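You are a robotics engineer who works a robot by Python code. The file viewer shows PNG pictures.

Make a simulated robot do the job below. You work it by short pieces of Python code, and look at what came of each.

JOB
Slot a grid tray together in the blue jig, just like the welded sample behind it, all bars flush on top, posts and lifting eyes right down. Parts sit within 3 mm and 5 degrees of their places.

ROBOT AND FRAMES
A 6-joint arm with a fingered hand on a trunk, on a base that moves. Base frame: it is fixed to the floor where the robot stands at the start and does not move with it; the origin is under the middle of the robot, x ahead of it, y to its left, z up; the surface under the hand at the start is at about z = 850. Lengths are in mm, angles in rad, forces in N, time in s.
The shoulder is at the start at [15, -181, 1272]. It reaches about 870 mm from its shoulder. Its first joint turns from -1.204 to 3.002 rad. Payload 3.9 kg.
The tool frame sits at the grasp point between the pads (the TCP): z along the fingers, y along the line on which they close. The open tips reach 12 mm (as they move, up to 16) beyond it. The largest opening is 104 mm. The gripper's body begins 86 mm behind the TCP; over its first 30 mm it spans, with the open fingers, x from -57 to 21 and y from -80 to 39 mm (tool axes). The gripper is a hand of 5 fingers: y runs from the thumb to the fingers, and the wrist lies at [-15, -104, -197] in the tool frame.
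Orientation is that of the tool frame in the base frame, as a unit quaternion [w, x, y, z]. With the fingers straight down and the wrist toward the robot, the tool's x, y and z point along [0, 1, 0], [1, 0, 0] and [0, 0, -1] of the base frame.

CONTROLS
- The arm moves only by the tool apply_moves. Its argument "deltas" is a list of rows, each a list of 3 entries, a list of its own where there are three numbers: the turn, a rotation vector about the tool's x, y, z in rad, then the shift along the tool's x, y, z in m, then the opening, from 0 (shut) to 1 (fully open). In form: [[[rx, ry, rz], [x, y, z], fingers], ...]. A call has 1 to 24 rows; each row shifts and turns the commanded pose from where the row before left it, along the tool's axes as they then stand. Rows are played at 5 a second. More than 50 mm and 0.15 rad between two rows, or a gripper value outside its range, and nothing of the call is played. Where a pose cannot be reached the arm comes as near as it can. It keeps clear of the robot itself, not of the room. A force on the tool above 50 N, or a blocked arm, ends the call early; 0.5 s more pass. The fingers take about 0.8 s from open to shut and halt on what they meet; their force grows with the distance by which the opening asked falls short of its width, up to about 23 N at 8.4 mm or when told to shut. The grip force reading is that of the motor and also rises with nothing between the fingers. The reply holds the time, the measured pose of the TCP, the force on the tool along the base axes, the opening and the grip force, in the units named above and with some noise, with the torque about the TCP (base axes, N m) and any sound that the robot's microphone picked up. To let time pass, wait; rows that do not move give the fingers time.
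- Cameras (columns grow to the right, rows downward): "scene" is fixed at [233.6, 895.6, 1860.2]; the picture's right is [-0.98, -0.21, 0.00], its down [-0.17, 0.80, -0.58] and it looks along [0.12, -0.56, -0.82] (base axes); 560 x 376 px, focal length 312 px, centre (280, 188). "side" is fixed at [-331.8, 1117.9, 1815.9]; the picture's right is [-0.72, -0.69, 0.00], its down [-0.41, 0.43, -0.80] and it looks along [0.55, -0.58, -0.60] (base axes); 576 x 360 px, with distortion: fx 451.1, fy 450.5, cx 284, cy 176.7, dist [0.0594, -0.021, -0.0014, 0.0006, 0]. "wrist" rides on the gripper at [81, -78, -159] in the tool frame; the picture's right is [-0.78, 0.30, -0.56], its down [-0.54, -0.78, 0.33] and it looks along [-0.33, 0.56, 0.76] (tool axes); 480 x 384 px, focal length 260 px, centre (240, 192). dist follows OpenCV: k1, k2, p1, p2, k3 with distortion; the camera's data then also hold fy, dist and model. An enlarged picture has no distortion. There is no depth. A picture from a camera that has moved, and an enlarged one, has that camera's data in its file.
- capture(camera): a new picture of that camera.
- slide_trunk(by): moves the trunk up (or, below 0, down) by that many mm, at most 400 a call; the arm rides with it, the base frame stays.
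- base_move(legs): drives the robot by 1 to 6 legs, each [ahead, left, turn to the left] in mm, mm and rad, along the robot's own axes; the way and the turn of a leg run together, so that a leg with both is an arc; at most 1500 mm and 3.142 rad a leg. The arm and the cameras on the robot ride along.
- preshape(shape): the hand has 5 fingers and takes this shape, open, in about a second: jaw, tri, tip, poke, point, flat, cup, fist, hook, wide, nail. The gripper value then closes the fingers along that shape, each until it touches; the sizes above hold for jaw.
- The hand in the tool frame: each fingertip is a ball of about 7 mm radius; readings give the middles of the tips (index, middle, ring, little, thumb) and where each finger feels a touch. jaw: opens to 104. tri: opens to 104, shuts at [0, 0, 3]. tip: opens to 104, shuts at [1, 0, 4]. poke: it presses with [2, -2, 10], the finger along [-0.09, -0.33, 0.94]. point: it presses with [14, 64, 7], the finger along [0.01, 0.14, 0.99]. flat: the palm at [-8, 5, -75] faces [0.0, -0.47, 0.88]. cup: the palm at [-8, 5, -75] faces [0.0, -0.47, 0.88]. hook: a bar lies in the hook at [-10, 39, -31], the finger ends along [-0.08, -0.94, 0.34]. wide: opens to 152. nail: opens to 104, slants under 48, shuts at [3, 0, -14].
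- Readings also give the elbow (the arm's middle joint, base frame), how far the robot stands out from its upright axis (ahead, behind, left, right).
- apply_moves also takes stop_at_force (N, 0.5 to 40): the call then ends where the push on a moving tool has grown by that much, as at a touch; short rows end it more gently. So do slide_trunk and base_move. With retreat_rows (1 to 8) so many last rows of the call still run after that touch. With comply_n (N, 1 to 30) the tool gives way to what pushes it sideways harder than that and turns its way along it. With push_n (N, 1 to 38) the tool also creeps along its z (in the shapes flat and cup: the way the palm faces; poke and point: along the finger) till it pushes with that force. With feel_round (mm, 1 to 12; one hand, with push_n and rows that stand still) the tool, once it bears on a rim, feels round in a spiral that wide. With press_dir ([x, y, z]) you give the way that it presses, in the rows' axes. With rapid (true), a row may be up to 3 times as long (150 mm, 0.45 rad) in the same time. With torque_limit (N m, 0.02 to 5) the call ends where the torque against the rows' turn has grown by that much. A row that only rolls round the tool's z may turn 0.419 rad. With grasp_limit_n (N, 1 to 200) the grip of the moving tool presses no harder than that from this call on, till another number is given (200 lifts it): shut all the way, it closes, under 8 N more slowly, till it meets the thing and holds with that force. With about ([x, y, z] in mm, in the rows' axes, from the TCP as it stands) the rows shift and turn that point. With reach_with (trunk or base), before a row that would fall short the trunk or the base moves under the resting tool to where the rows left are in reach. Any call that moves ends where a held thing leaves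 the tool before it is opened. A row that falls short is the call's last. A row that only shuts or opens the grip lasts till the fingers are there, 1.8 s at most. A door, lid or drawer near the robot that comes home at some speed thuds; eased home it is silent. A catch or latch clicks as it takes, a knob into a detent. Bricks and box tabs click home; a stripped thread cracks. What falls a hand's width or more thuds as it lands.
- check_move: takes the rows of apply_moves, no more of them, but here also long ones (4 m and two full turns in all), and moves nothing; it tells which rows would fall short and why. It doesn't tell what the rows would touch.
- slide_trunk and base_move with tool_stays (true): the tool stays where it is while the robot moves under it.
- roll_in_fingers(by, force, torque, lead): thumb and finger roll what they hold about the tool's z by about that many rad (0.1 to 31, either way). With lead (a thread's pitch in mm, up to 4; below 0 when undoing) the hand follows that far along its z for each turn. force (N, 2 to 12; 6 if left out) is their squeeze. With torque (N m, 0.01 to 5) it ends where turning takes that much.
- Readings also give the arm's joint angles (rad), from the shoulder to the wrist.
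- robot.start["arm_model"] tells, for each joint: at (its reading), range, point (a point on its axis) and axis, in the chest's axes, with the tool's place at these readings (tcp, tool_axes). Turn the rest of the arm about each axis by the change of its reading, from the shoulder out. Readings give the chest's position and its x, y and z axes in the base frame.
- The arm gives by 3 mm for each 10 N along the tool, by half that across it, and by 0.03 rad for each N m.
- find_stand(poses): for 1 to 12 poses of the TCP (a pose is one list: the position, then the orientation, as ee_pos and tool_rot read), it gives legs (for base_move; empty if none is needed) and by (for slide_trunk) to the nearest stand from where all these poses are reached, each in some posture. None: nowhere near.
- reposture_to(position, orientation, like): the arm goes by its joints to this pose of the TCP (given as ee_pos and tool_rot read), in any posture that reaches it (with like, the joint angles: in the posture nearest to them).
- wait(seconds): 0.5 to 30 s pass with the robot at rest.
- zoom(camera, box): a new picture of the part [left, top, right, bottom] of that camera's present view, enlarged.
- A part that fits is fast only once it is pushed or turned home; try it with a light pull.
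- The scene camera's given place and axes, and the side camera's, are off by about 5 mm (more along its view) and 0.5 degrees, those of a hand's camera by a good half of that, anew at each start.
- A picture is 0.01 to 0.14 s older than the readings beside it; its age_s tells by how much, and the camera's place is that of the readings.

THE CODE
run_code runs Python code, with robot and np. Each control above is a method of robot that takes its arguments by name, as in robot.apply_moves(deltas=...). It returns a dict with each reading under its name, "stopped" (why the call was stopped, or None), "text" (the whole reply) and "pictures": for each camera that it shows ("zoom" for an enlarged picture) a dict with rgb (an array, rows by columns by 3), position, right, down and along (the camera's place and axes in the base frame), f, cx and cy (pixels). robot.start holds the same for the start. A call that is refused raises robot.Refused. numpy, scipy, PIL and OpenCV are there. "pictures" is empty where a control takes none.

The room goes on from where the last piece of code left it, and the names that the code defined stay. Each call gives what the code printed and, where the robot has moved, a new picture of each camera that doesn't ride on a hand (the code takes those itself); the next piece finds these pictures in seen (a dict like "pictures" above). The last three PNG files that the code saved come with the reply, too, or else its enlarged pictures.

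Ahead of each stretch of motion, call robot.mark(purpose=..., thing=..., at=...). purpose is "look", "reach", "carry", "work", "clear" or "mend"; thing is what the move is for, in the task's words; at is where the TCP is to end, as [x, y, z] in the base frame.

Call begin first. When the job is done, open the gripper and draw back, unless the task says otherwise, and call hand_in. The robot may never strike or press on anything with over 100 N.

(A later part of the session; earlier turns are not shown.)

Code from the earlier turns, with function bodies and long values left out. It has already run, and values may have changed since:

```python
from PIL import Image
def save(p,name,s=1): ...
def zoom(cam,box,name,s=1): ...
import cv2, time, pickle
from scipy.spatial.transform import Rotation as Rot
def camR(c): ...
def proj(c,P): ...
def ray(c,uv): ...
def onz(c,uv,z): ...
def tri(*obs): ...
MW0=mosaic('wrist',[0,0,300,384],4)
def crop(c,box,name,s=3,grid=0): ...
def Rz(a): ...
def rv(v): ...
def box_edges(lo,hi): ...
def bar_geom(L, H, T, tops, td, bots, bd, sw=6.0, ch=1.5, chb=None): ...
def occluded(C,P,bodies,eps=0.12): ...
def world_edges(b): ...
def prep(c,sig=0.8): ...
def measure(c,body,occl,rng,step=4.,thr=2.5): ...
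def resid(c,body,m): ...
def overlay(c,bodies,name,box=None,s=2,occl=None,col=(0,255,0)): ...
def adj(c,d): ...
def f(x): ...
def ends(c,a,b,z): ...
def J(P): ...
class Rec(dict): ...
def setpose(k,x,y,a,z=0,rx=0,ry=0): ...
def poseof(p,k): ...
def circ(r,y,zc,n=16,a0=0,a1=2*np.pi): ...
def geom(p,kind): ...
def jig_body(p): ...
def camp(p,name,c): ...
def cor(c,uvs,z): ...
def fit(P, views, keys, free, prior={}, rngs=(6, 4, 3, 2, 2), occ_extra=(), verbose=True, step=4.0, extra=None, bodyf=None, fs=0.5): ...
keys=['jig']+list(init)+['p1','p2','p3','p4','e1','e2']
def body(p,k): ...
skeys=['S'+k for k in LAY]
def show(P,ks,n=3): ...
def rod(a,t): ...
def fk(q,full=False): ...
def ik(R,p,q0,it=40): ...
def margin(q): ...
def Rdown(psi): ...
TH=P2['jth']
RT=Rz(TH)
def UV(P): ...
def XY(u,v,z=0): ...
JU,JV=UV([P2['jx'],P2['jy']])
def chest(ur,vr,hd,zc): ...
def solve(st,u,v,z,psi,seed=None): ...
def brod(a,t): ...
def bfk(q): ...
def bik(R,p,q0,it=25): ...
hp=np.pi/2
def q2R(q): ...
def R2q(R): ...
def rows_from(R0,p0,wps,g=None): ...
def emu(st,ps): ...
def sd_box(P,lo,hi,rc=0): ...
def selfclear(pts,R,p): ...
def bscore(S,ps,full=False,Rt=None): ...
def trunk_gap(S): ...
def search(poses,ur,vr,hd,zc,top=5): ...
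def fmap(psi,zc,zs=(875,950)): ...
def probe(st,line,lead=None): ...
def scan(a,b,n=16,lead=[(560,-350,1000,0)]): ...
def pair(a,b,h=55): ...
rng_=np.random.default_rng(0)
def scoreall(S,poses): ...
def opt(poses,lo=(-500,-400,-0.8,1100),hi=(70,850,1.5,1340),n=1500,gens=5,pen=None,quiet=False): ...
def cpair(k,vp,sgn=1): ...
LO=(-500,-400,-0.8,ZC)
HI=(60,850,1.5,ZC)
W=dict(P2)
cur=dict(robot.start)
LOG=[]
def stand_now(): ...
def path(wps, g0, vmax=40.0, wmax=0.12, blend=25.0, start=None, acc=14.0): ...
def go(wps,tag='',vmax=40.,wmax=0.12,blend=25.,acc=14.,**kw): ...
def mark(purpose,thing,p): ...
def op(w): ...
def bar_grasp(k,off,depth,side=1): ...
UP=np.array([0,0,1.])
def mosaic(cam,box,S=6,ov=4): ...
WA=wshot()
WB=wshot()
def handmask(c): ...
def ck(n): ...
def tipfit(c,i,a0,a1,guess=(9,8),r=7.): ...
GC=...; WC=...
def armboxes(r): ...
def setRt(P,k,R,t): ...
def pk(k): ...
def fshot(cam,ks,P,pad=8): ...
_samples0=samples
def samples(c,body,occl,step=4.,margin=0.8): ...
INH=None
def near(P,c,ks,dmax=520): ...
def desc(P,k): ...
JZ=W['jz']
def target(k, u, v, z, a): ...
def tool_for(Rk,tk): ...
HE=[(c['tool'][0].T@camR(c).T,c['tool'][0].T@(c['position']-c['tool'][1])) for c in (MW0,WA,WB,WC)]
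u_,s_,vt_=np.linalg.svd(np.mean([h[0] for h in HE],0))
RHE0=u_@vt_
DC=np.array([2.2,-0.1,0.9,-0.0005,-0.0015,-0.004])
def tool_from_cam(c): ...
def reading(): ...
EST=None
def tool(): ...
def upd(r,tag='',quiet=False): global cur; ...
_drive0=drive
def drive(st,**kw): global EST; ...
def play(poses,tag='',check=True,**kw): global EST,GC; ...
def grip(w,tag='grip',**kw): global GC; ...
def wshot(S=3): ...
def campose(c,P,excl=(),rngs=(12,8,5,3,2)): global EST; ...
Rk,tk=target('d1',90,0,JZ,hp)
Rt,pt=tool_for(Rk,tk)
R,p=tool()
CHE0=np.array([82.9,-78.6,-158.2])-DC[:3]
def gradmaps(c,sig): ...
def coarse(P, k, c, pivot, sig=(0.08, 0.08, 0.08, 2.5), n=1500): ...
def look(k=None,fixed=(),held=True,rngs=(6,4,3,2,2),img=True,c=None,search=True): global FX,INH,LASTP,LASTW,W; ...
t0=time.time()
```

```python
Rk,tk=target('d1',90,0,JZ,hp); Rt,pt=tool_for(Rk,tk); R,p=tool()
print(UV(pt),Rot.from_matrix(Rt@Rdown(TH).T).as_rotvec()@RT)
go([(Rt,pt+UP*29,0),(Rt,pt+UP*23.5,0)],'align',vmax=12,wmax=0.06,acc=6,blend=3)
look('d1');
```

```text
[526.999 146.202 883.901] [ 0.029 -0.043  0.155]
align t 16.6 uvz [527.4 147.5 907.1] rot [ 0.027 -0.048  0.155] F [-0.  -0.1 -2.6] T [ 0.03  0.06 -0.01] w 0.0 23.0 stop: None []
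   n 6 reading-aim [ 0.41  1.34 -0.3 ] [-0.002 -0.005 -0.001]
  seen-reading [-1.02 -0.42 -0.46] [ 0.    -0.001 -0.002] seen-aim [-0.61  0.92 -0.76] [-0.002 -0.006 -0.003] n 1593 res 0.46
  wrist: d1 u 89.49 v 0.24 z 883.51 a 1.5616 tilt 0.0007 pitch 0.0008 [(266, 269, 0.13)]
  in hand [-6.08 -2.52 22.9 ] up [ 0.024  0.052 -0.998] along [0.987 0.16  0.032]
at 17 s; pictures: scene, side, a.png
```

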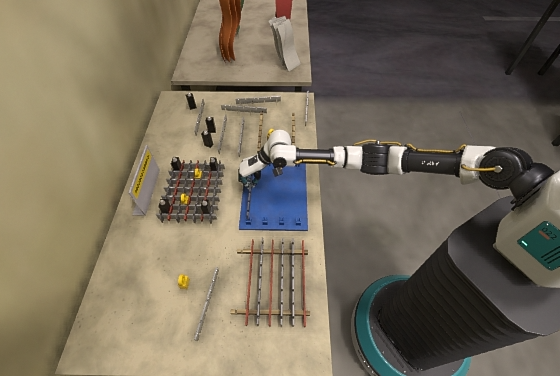

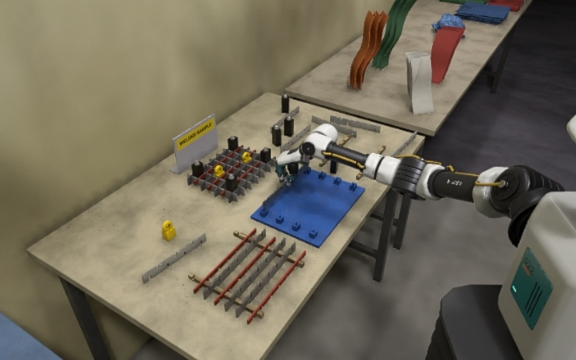

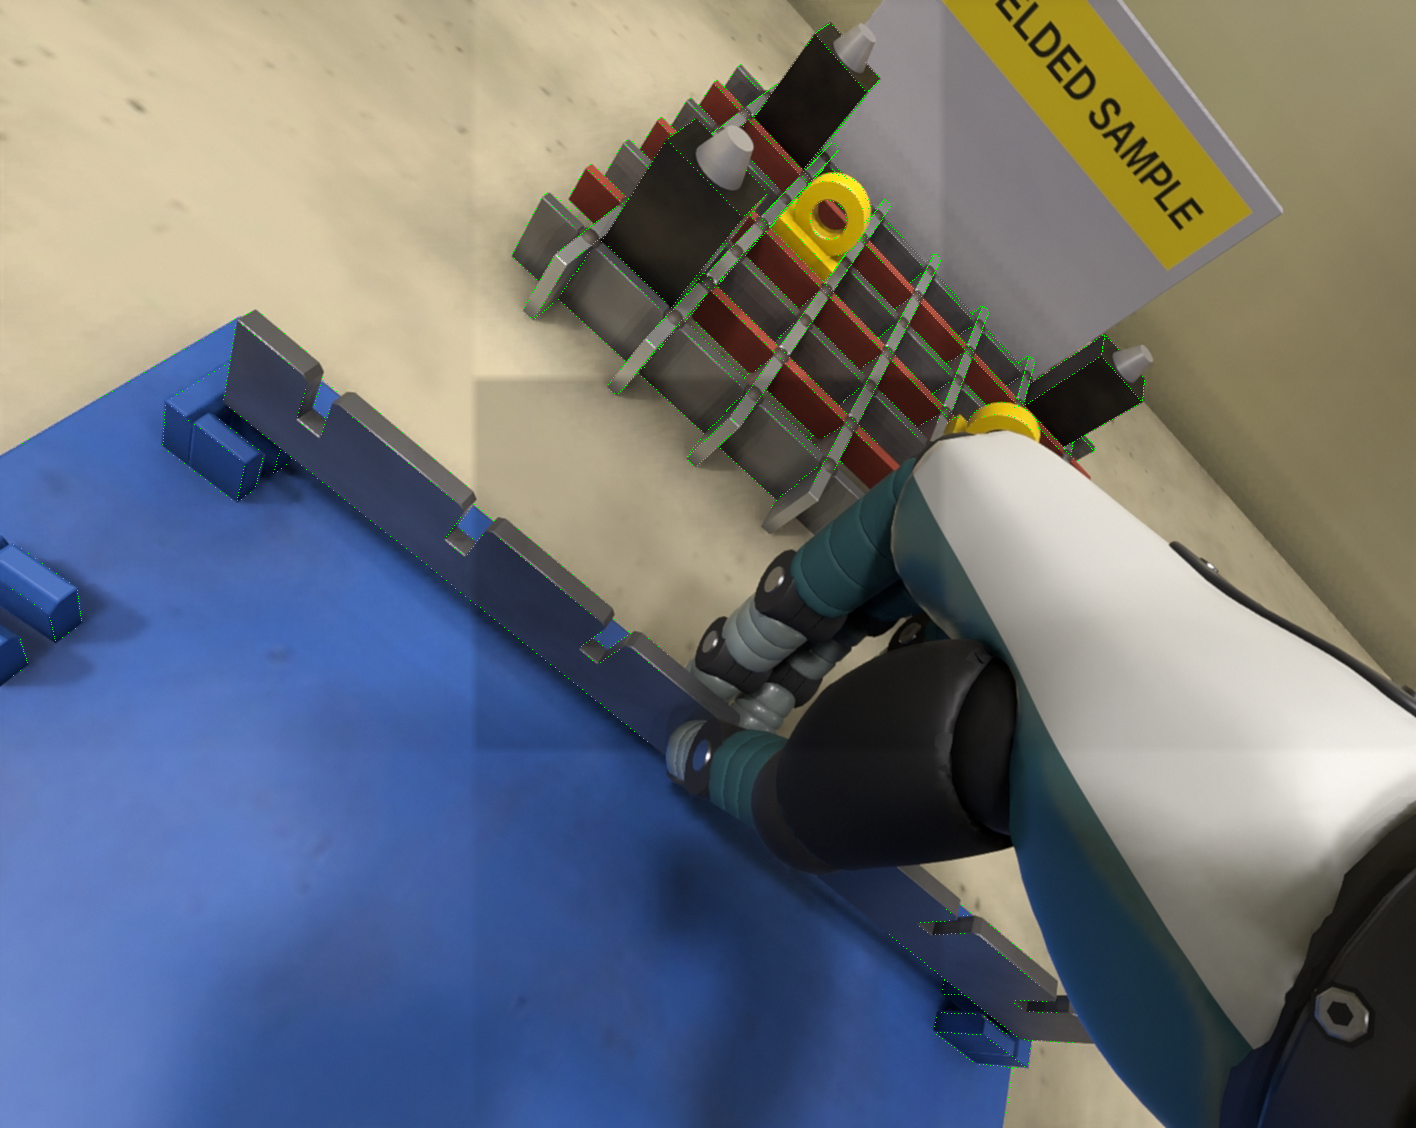

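```python
def insert(k,u,v,z,a,over=1.5,F=8,first=2.,step=4.,g=0.,**kw):
    Rk,tk=target(k,u,v,z,a); Rt,pt=tool_for(Rk,tk); R,p=tool(); h=p[2]-pt[2]
    hs=[h-first*0.4,h-first]; n=int(np.ceil((hs[-1]+over)/step)); hs+=list(np.linspace(hs[-1],-over,n+1)[1:])
    return play([(Rt,pt+UP*x,g) for x in hs],'insert',stop_at_force=F,**kw)
r=insert('d1',90,0,JZ,hp); print(r['text'])
look('d1',('scene','side'));
```

```text
insert t 18.7 uvz [528.5 149.2 885.5] rot [ 0.028 -0.047  0.162] F [ 0.4 -0.1 -1.8] T [ 0.01 -0.01 -0.02] w 0.0 23.0 stop: None []
   n 8 reading-aim [1.71 2.29 3.05] [0.    0.003 0.   ]
t: 18.7
ee_pos: [490.7, 246.6, 885.5]
tool_rot: [0.004, 0.572, 0.82, 0.027]
force: [0.4, 0.0, -1.8]
ft_torque: [0.01, -0.01, -0.02]
gripper_width: 0.0
grasp_force: 23.0
shape: jaw
fingertips: [[5.3, 7.9, 5.1], [-9.6, 6.0, 3.4], [-26.7, 3.2, -0.5], [-41.8, 2.3, -12.3], [1.0, -7.6, 3.2]]
touch: [[5.9, 3.0, 5.7], [-9.2, 1.3, 2.3], [-27.1, -2.9, 0.0], -, [0.8, -2.0, 2.9]]
joint angles: [0.592, 0.902, 0.0, 0.764, 0.902, -0.892, -0.255]
elbow: [72.3, 223.3, 1116.9]
joints allow a turn about the tool's z of: [1.222, 0.0]
trunk travel left (down, up): [-375.0, 82.0]
robot x, y, heading: [-340.5, 439.9, 0.763]
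stands out: [509.0, 290.0, 286.0, 778.0]
chest position: [-352.6, 418.3, 1272.2]
chest axes: [[0.7249, 0.6885, -0.02], [-0.6886, 0.7251, 0.0047], [0.0177, 0.0103, 0.9998]]
  seen-reading [-1.46 -1.33 -1.35] [-0.001 -0.001 -0.001] seen-aim [0.26 0.95 1.7 ] [-0.     0.002 -0.001] n 1618 res 0.47
  wrist: d1 u 90.40 v 0.87 z 861.28 a 1.5715 tilt -0.0113 pitch -0.0004 [(242, 246, 0.11)]
  all:   d1 u 90.41 v 0.88 z 861.26 a 1.5711 tilt -0.0100 pitch 0.0000 [(243, 246, 0.11), (161, 163, 0.3), (155, 160, 0.27)]
  in hand [-6.17 -2.32 22.67] up [ 0.025  0.04  -0.999] along [0.987 0.159 0.031]
at 19 s; pictures: scene, side, a.png, b.png
```

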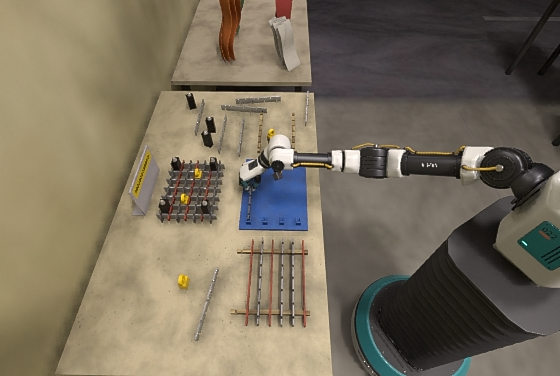

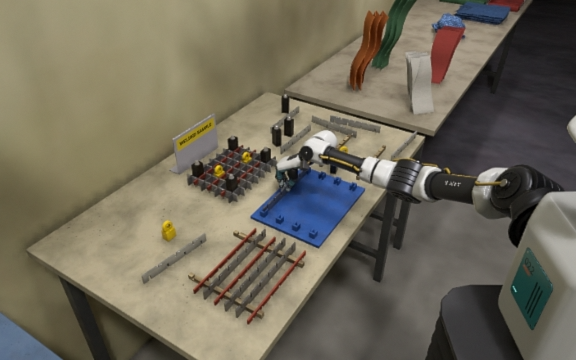

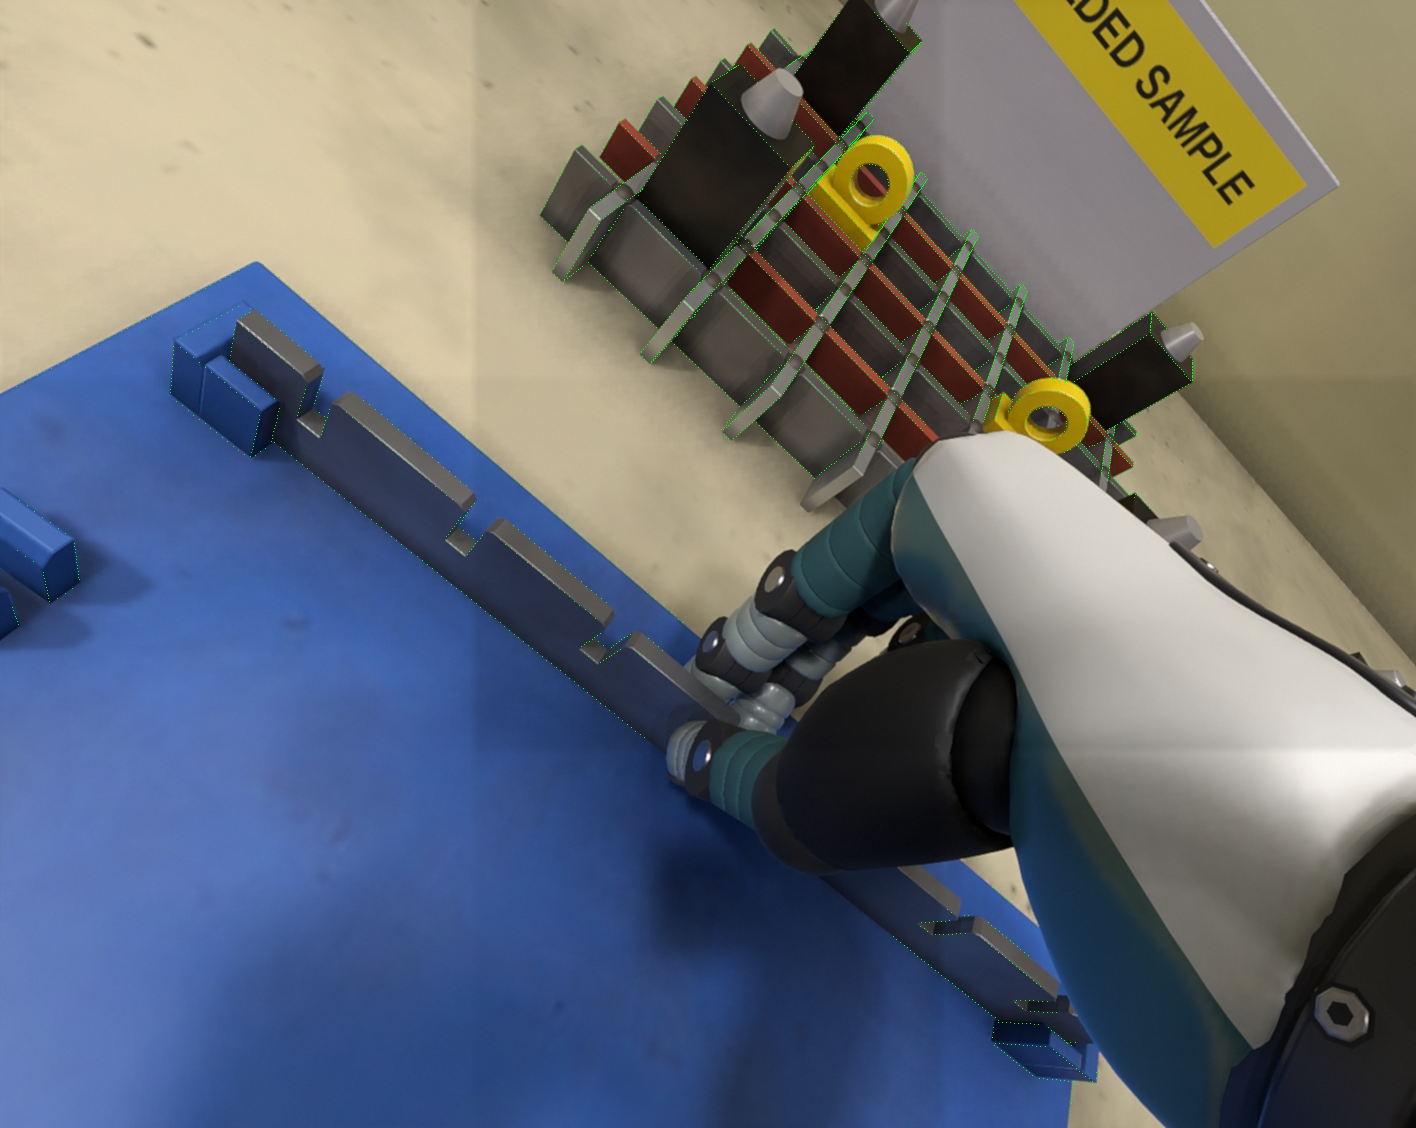

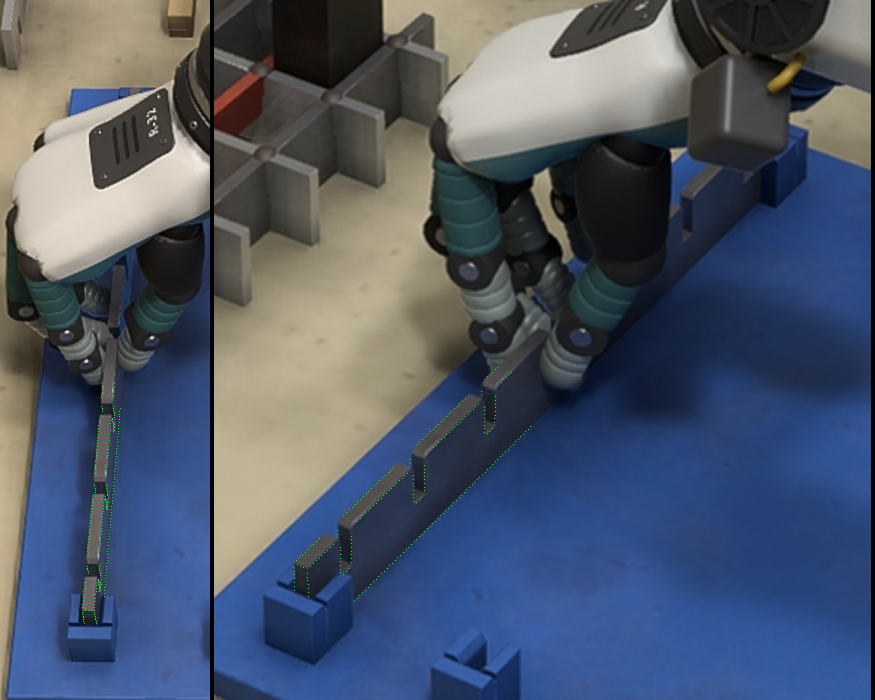

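```python
R,p=tool(); p2=p+XY(-0.2,-0.7,-2.0)
play([(R,p2,0.)],'seat')
GR={'d':(np.array([-5.8,-2.3,22.8]),0.155,0.04)}
def grasp_pose(k,side=1,spec=None):
    pos,yaw,tilt=spec or GR[k[0]]
    x=np.array([np.cos(yaw),np.sin(yaw),0]); z=np.array([-np.sin(yaw)*tilt,np.cos(yaw)*tilt,-1.]); z/=np.linalg.norm(z)
    Rin=np.stack([x,np.cross(z,x),z],1)
    Rk=Rz(W[k+'.a']+(0 if side==1 else np.pi)); tk=poseof(W,k)[1]
    R=Rk@Rin.T; p=tk-R@pos; Rk0=poseof(W,k)[0]
    return R,p,(R.T@Rk0,pos)
Rg,pg,ih=grasp_pose('d2'); print(UV(pg),Rot.from_matrix(Rg@Rdown(TH).T).as_rotvec()@RT)
print(stand_now()); 
for ps in pair((474,497,878,0.155),(468,147,883,0.155)): print(bscore(stand_now()[None],ps,True)[:4])
mark('clear','first dark long bar',p2+UP*45)
grip(17,'open')
mark('reach','second dark long bar',pg)
go([(R,p2+UP*45,op(17)),(Rg,pg+UP*55,op(17)),(Rg,pg+UP*24,op(17))],'hover',vmax=45,acc=12,blend=25)
INH=None
look('d2',held=False);
```

```text
seat t 19.2 uvz [528.7 148.6 885.3] rot [ 0.028 -0.047  0.165] F [0.3 0.7 1.3] T [0.02 0.01 0.03] w 0.0 22.6 stop: None []
   n 1 reading-aim [1.86 1.49 3.15] [0.001 0.001 0.004]
[472.121 497.918 878.252] [-0.003 -0.04   0.154]
[-250.979  496.449    0.572 1272.3  ]
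(array([0.347]), array([[ 0.619,  0.269,  0.   ,  1.177,  0.025, -1.174,  0.332]]), array([63.407]), array([0.368]))
(array([0.439]), array([[ 0.146,  1.061,  0.   ,  1.156,  1.007, -0.847,  0.075]]), array([166.412]), array([0.176]))
(array([0.391]), array([[ 0.661,  0.289,  0.   ,  1.289,  0.043, -1.326,  0.319]]), array([72.135]), array([0.391]))
(array([0.332]), array([[ 0.052,  1.216,  0.   ,  1.283,  1.104, -0.866,  0.193]]), array([177.134]), array([0.133]))
open t 20.9 uvz [527.7 148.7 884.8] rot [ 0.027 -0.045  0.162] F [-0.4  0.3 -0.3] T [-0.03 -0.    0.03] w 15.0 0.1 stop: None []
   tips [[5.9, 15.5, 4.1], [-10.9, 15.0, 3.7], [-27.3, 15.9, -0.8], [-43.3, 17.8, -11.8], [-0.3, -17.3, 3.0]] touch None
hover t 24.8 uvz [473.5 497.7 901. ] rot [-0.004 -0.037  0.16 ] F [ 0.5 -0.2  0.4] T [-0.02 -0.03  0.01] w 14.7 0.0 stop: None []
   n 13 reading-aim [ 1.36 -0.22 -1.25] [-0.001  0.003  0.006]
  seen-reading [-0.71 -0.08 -0.45] [ 0.002 -0.001 -0.003] seen-aim [ 0.65 -0.29 -1.7 ] [0.001 0.003 0.003] n 1006 res 0.36
  wrist: d2 u 35.16 v 350.97 z 855.56 a 1.5702 tilt -0.0094 pitch -0.0003 [(245, 296, 0.15)]
at 25 s; pictures: scene, side, a.png
```

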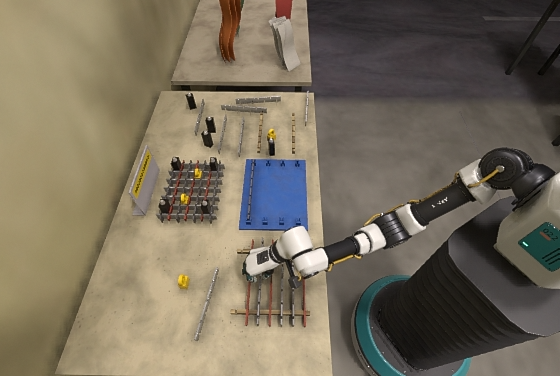

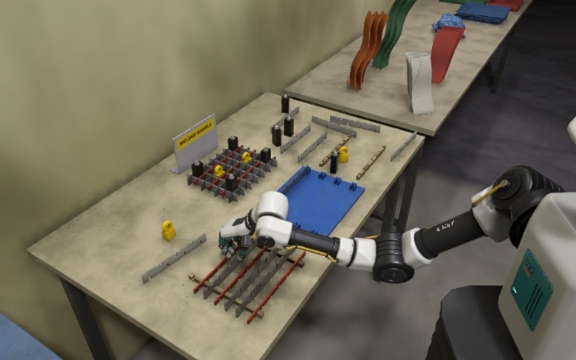

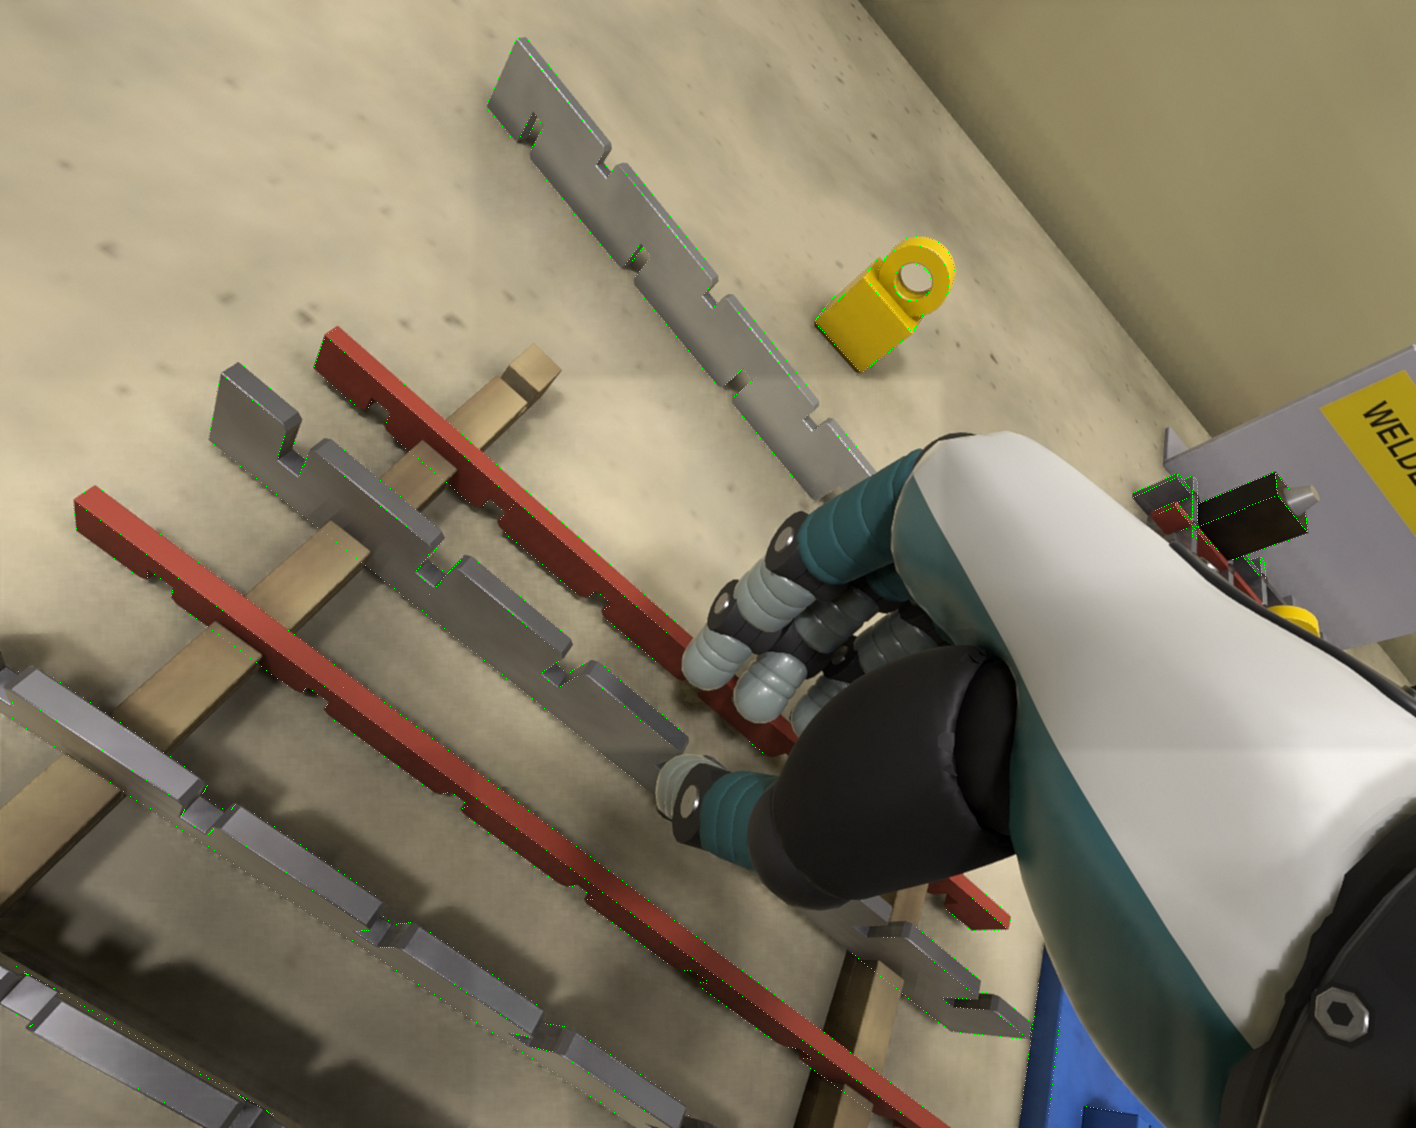

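```python
def descend_close(k,side=1,spec=None,w=17,**kw):
    global INH,GC
    Rg,pg,ih=grasp_pose(k,side,spec); R,p=tool(); h=p[2]-pg[2]
    ps=path([(Rg,pg+UP*h*0.55,op(w)),(Rg,pg,op(w))],GC,vmax=14,acc=6,blend=4)
    play(ps+[(Rg,pg,op(w)),(Rg,pg,0.)],'grasp',**kw); INH=ih
    print('   tips',cur['fingertips'],'touch',cur.get('touch'))
def carry(k,u,v,z,a,hover,lift=55,high=60,via=None,vmax=40,thing=None):
    Rk,tk=target(k,u,v,z,a) if not isinstance(a,np.ndarray) else (a,XY(JU+u,JV+v,z)); Rt,pt=tool_for(Rk,tk); R,p=tool()
    mark('carry',thing,pt)
    go([(R,p+UP*lift,0)]+(via or [])+[(Rt,pt+UP*high,0),(Rt,pt+UP*hover,0)],'carry',vmax=vmax,acc=10,blend=28)
    print('   tips',cur['fingertips'],'touch',cur.get('touch'))
def fixedlook(ks,cams=('scene','side'),free=None,img='c.png',region=None):
    global W
    fx={cam:fshot(cam,region or ks,W) for cam in cams}
    vs=[(lambda p,cam=cam:camp(p,cam,fx[cam]),ks,[q for q in keys if q not in ks]) for cam in cams]
    fr=free or [q for k in ks for q in pk(k)]
    pr={q:(W[q],2. if q[-2:] in('.x','.y','.z') else 0.05) for q in fr}
    P,sd,st=fit(W,vs,ks,fr,pr,rngs=(5,3,2,2),step=2.5)
    for k in ks: print('  ',desc(P,k),[st.get((i,k)) for i in range(len(cams))])
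    if img:
        ims=[]
        for cam in fx:
            h,w=fx[cam]['rgb'].shape[:2]; ims.append(overlay(camp(P,cam,fx[cam]),[body(P,k) for k in ks],None,(0,0,w,h),min(800/h,1000/w,4),occl=[body(P,q) for q in keys]))
        H=max(i.shape[0] for i in ims); Image.fromarray(np.concatenate([np.pad(i,((0,H-i.shape[0]),(0,4),(0,0))) for i in ims],1)).save(img)
    W=P
fixedlook(['d1'])
descend_close('d2')
if cur['grasp_force']>15 and cur.get('touch'):
    carry('d2',30,0,JZ,hp,30,thing='second dark long bar')
    look('d2')
```

```text
d1 u 90.19 v 0.16 z 861.09 a 1.5706 tilt 0.0014 pitch 0.0023 [(387, 393, 0.14), (21, 21, 0.18)]
grasp t 27.1 uvz [473.5 497.8 879.4] rot [-0.001 -0.045  0.15 ] F [0.2 1.  0.3] T [-0.01 -0.02  0.05] w 0.1 22.8 stop: None []
   n 6 reading-aim [ 1.46 -0.45  1.  ] [ 0.002 -0.005 -0.004]
   tips [[2.5, 7.9, 4.8], [-11.1, 6.4, 4.1], [-28.5, 4.4, 1.4], [-42.9, 1.4, -13.9], [-0.1, -7.5, 3.3]] touch [[3.3, 2.6, 5.7], [-9.1, 2.6, 3.2], [-27.5, -1.9, 0.7], None, [-1.2, -1.7, 3.4]]
carry t 30.9 uvz [466.3 145.8 914.6] rot [ 0.002 -0.037  0.152] F [-0.5  0.4 -3. ] T [0.02 0.03 0.02] w 0.1 23.1 stop: None []
   n 15 reading-aim [-0.82 -1.49  0.96] [ 0.005 -0.006 -0.003]
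   tips [[7.7, 7.0, 5.5], [-11.2, 6.2, 3.0], [-27.0, 3.0, 0.0], [-42.9, 1.4, -13.9], [1.7, -7.1, 2.6]] touch [[7.9, 3.3, 5.2], [-9.9, 1.1, 1.7], [-25.3, -2.1, 0.5], None, [1.3, -3.3, 2.5]]
  seen-reading [-0.44 -0.45 -0.79] [-0.002 -0.001 -0.002] seen-aim [-1.26 -1.94  0.17] [ 0.003 -0.007 -0.005] n 2062 res 0.44
  wrist: d2 u 28.56 v -0.00 z 889.84 a 1.5642 tilt 0.0236 pitch -0.0085 [(267, 277, 0.19)]
  in hand [-3.91 -2.38 23.9 ] up [-0.015  0.06  -0.998] along [ 0.988  0.156 -0.005]
at 31 s; pictures: scene, side, c.png, a.png
```

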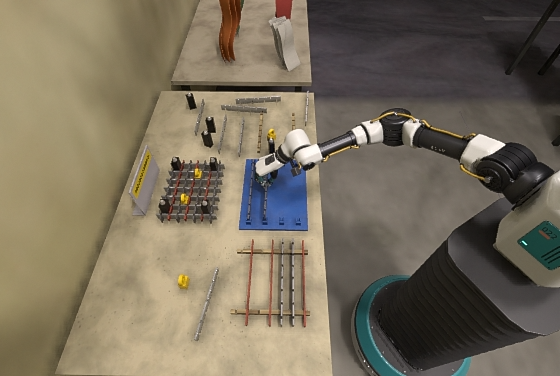

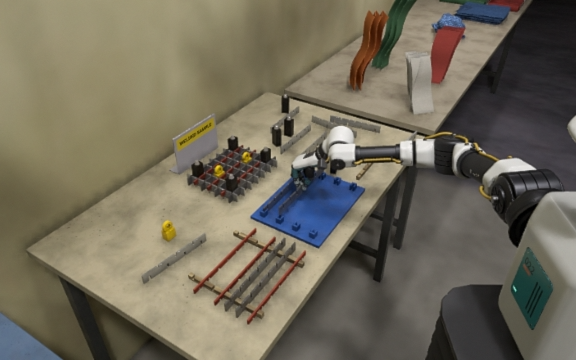

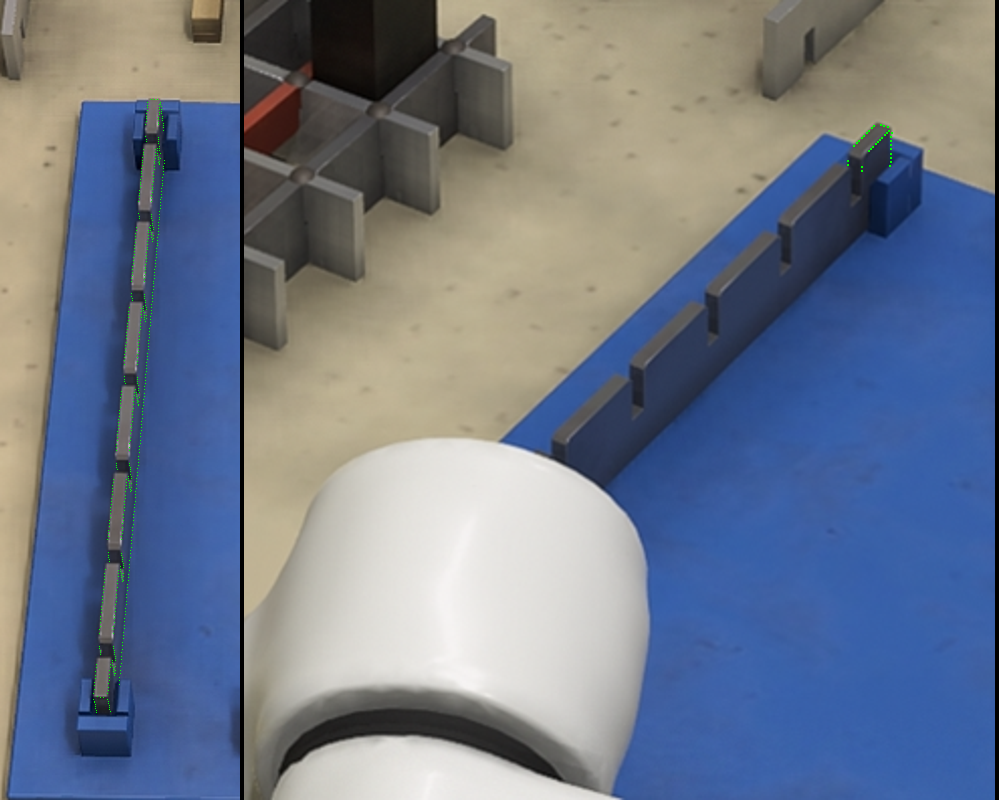

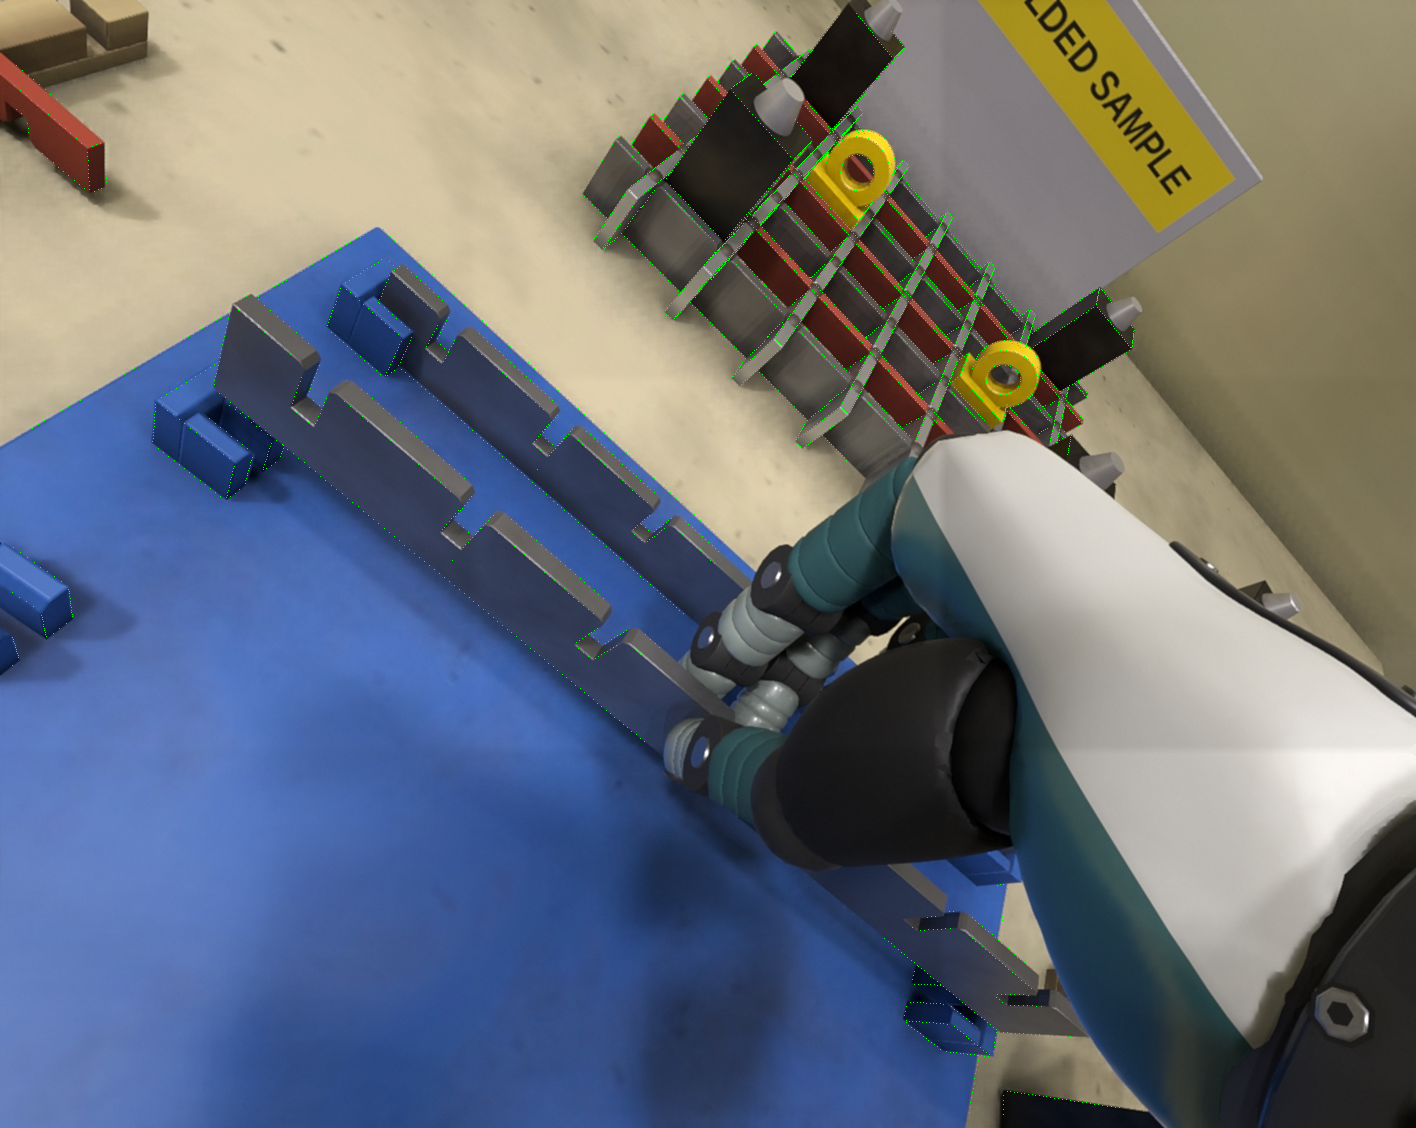

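```python
JZ=861.1
r=insert('d2',30,0,JZ,hp,over=3,F=7,first=5)
look('d2');
```

```text
insert t 33.2 uvz [467.4 148.7 894.3] rot [-0.005 -0.056  0.162] F [ 0.9 -0.9 -3. ] T [ 0.04 -0.02  0.08] w 0.1 22.9 stop: stopped in row 9: the force on the tool changed by as much as was asked; the commanded pose now lies on the row's line, as far along as the tool got []
   n 9 reading-aim [ 0.77  3.17 12.26] [0.004 0.005 0.006]
  seen-reading [-1.56 -1.94 -1.73] [ 0.001 -0.001 -0.001] seen-aim [-1.56 -1.94 -1.73] [ 0.001 -0.001 -0.001] n 2011 res 0.43
  wrist: d2 u 29.85 v 0.33 z 868.36 a 1.5718 tilt -0.0209 pitch -0.0427 [(260, 262, 0.15)]
  in hand [-5.04 -1.84 24.19] up [-0.048  0.029 -0.998] along [ 0.986  0.161 -0.043]
at 33 s; pictures: scene, side, a.png
```

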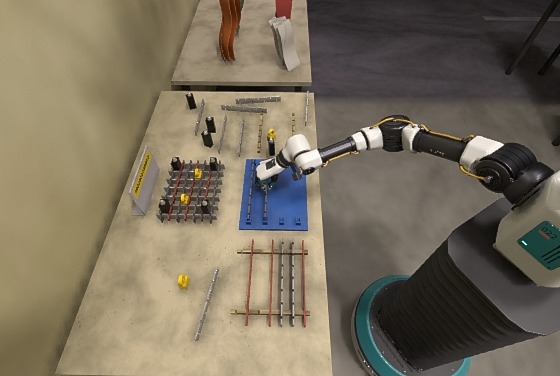

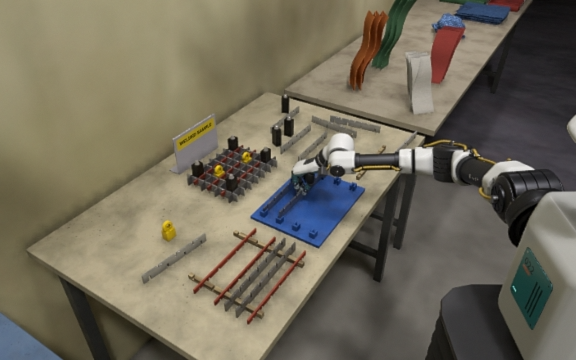

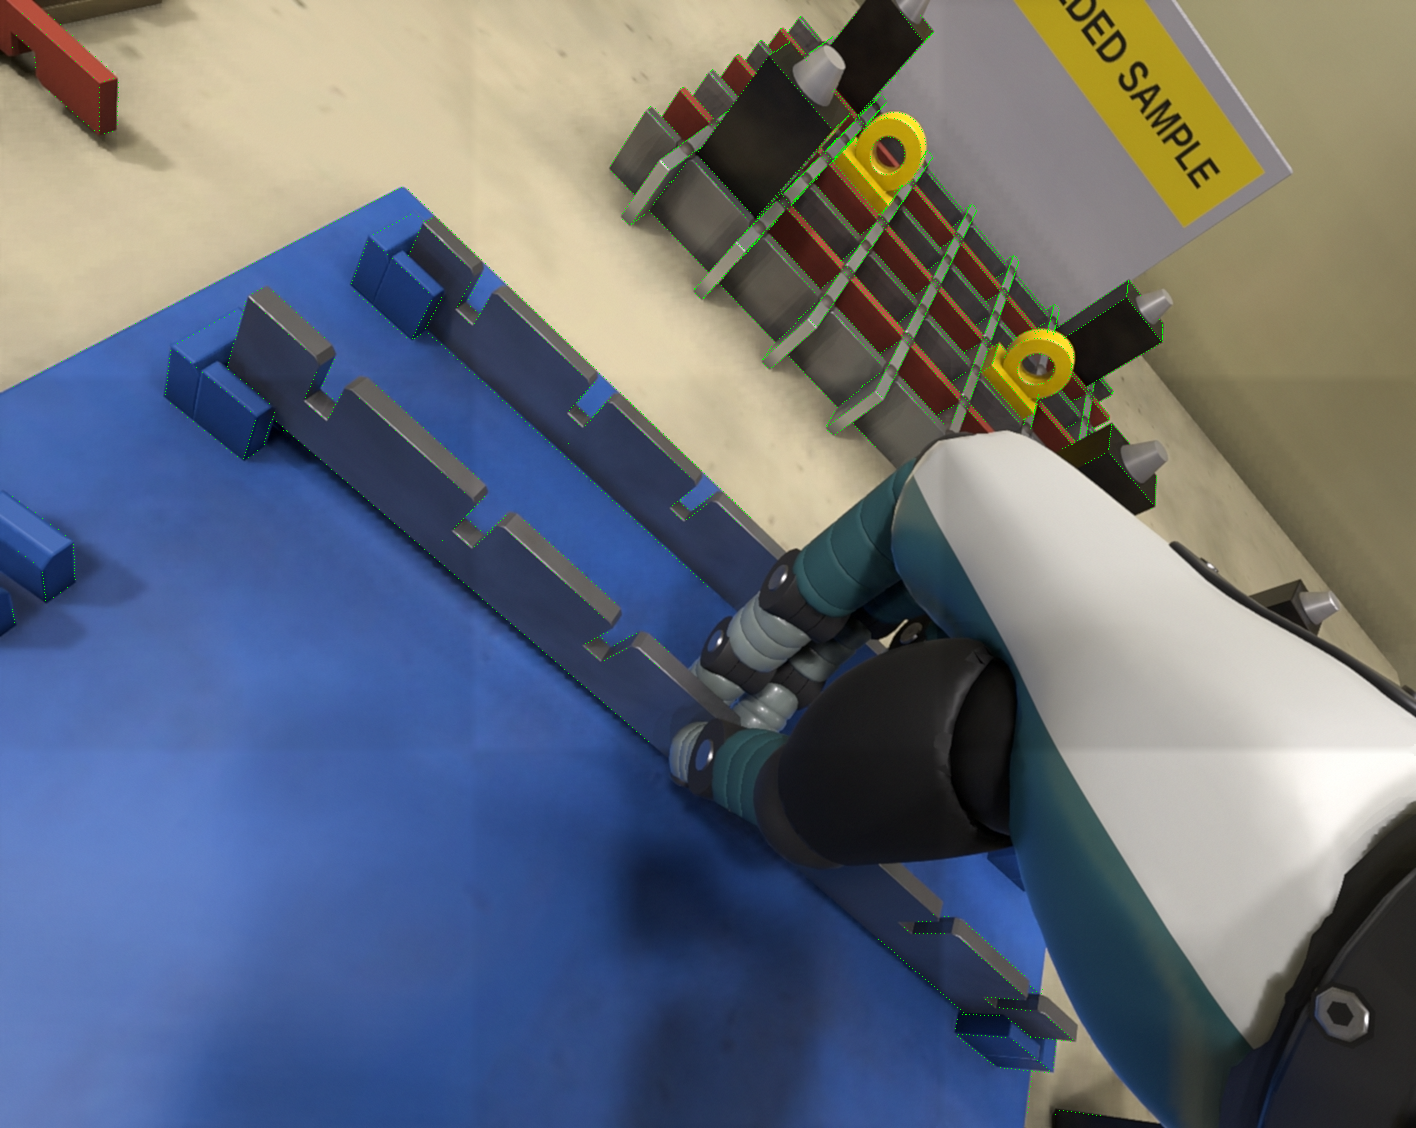

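```python
Rk,tk=target('d2',30,-0.3,JZ,hp); Rt,pt=tool_for(Rk,tk); R,p=tool(); print(UV(pt-p))
Rm=R@rv(0.7*Rot.from_matrix(R.T@Rt).as_rotvec())
def slerp(Ra,Rb,t): return Ra@rv(t*Rot.from_matrix(Ra.T@Rb).as_rotvec())
pe=pt-UP*2.5
play([(slerp(R,Rm,min(1,t*1.3)),p+(pe-p)*t,0.) for t in (0.3,0.6,0.8,1.)],'seat',stop_at_force=8)
look('d2');
```

```text
[ 0.655  0.402 -7.501]
seat t 34.3 uvz [467.7 148.8 885.4] rot [-0.041 -0.039  0.162] F [ 0.1  3.  -0.8] T [0.02 0.02 0.06] w 0.1 23.3 stop: None []
   n 4 reading-aim [1.12 1.6  2.83] [-0.008  0.001  0.001]
  seen-reading [-1.36 -1.71 -0.44] [ 0.003 -0.001 -0.002] seen-aim [-0.24 -0.11  2.39] [-0.005  0.    -0.001] n 1911 res 0.43
  wrist: d2 u 30.05 v -0.21 z 861.20 a 1.5695 tilt -0.0145 pitch -0.0012 [(258, 259, 0.13)]
  in hand [-5.06 -1.69 23.94] up [-0.04   0.022 -0.999] along [ 0.986  0.161 -0.036]
at 34 s; pictures: scene, side, a.png
```

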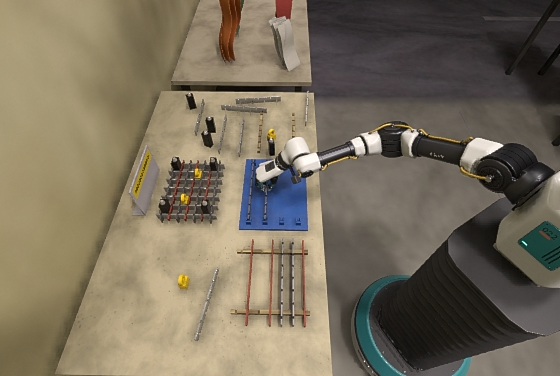

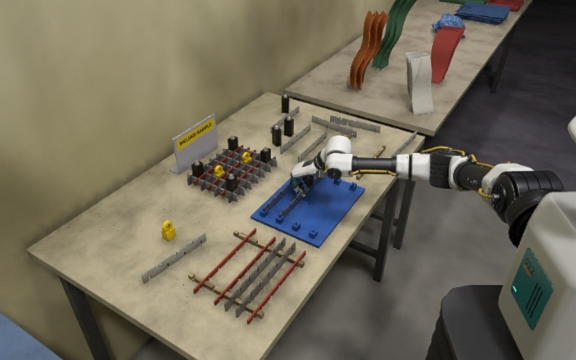

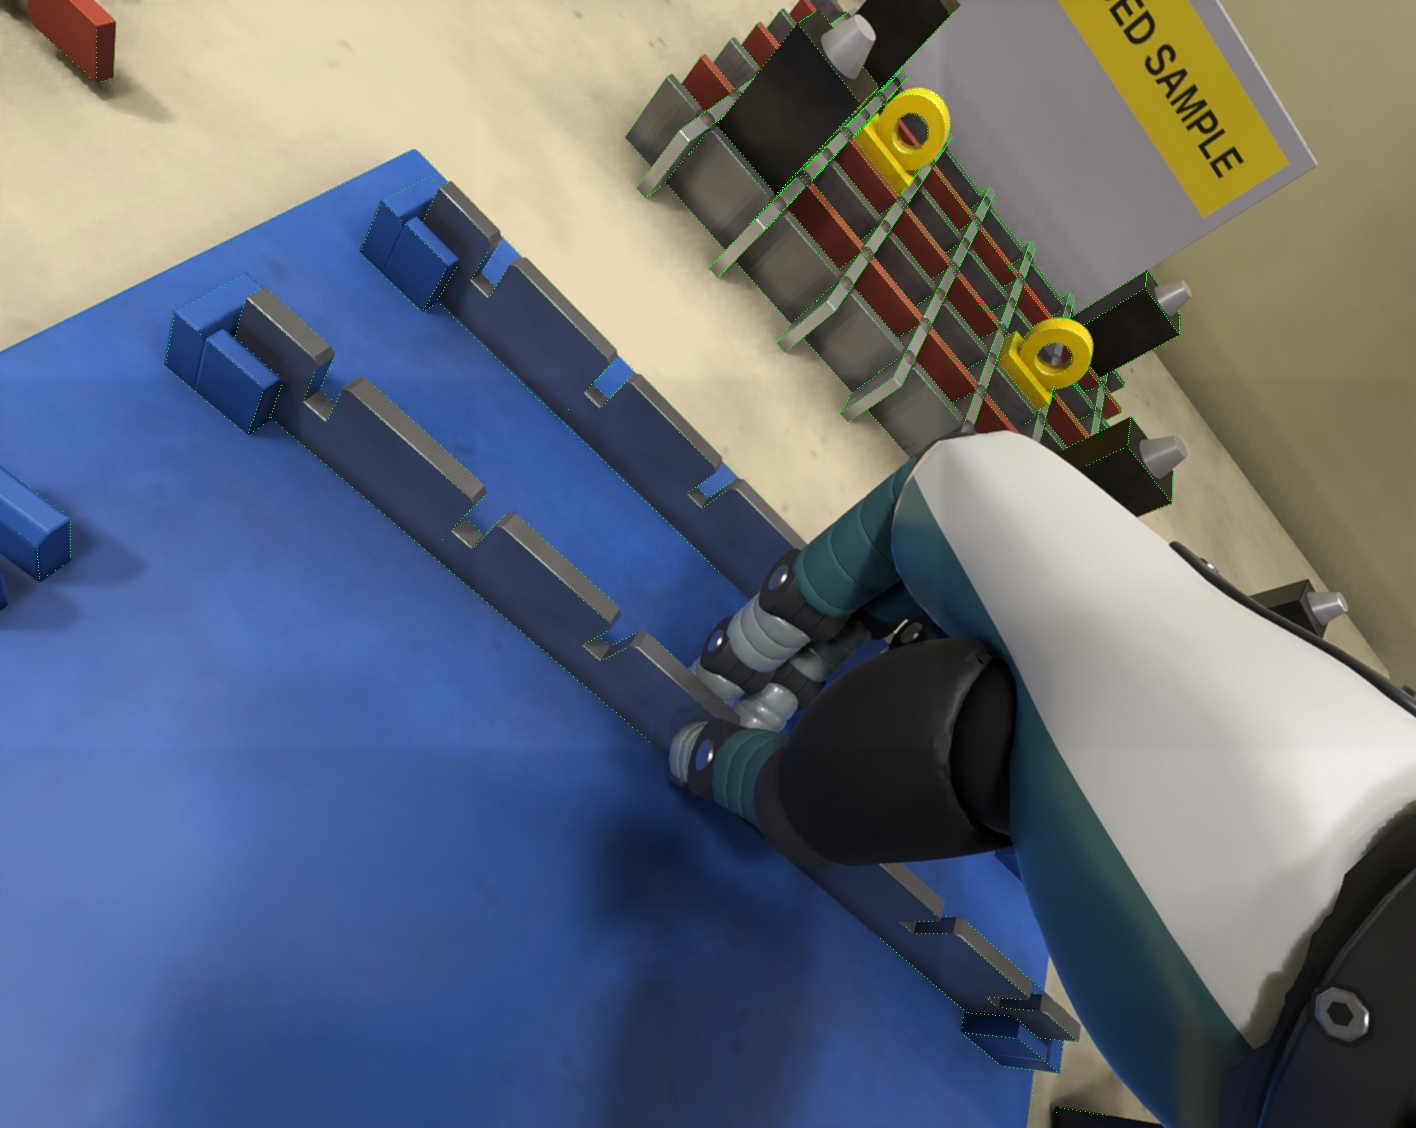

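```python
def release(thing,w=17,up=45,g2=None):
    R,p=tool(); mark('clear',thing,p+UP*up); grip(w,'open'); return R,p
def nearpen(s0,k=1.):
    return lambda S:k*(np.hypot(S[:,0]-s0[0],S[:,1]-s0[1])/2500+np.abs(S[:,2]-s0[2])/12)
ps=pair((403,498,878,0.155),(407,147,883,0.155))+pair((367,498,878,0.155),(347,147,883,0.155))
S34=opt(ps,LO,HI,n=800,gens=6,pen=nearpen(stand_now(),0.5))
R,p=release('second dark long bar')
go([(R,p+UP*50,op(17))],'rise',vmax=30,acc=12)
Rg,pg,ih=grasp_pose('d3')
mark('reach','third dark long bar',pg)
drive(S34); INH=None
go([(Rg,pg+UP*55,op(16)),(Rg,pg+UP*24,op(16))],'hover',vmax=45,acc=12,blend=25)
look('d3',held=False); fixedlook(['d1','d2'])
```

```text
[-368.86  441.78    0.58 1272.  ] 0.362 [367.   498.   878.     0.16]
open t 35.5 uvz [467.6 146.7 885.5] rot [-0.041 -0.039  0.159] F [-1.  -0.1 -0.8] T [ 0.02 -0.    0.01] w 18.0 0.1 stop: None []
   tips [[5.8, 16.1, 3.5], [-10.6, 16.3, 4.3], [-27.2, 15.7, -0.1], [-43.9, 17.5, -12.2], [0.1, -16.6, 3.3]] touch None
rise t 36.8 uvz [468.7 146.7 934.6] rot [-0.041 -0.039  0.159] F [ 0.3  0.3 -0.8] T [-0.03  0.03  0.01] w 18.0 0.1 stop: None []
   n 4 reading-aim [ 2.37 -0.42 -0.36] [-0.003  0.001 -0.001]
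base t 38.6 uvz [351.5  94.5 936. ] rot [-0.038 -0.042  0.164] F [-0.2 -0.2  0.2] T [-0.   -0.02 -0.01] w 18.0 0.1 stop: None []
  stand [-364.789  438.667    0.567 1271.4  ]
hover t 42.4 uvz [403.8 497.2 900.4] rot [-0.009 -0.03   0.148] F [0.1 0.1 0.3] T [ 0.01 -0.02 -0.01] w 17.6 0.0 stop: None []
   n 14 reading-aim [ 1.75 -0.69 -1.75] [-0.006  0.009 -0.007]
  seen-reading [-0.06 -0.85 -1.65] [ 0.003 -0.001  0.   ] seen-aim [ 1.68 -1.54 -3.4 ] [-0.003  0.008 -0.007] n 936 res 0.37
  wrist: d3 u -35.35 v 350.81 z 855.11 a 1.5720 tilt 0.0164 pitch -0.0026 [(279, 305, 0.28)]
   d1 u 90.13 v 0.22 z 861.17 a 1.5704 tilt 0.0022 pitch 0.0024 [(394, 396, 0.15), (38, 39, 0.07)]
   d2 u 31.92 v -0.54 z 861.09 a 1.5674 tilt -0.0652 pitch 0.0036 [(433, 433, 0.19), (28, 28, 0.15)]
at 42 s; pictures: scene, side, a.png, c.png
```

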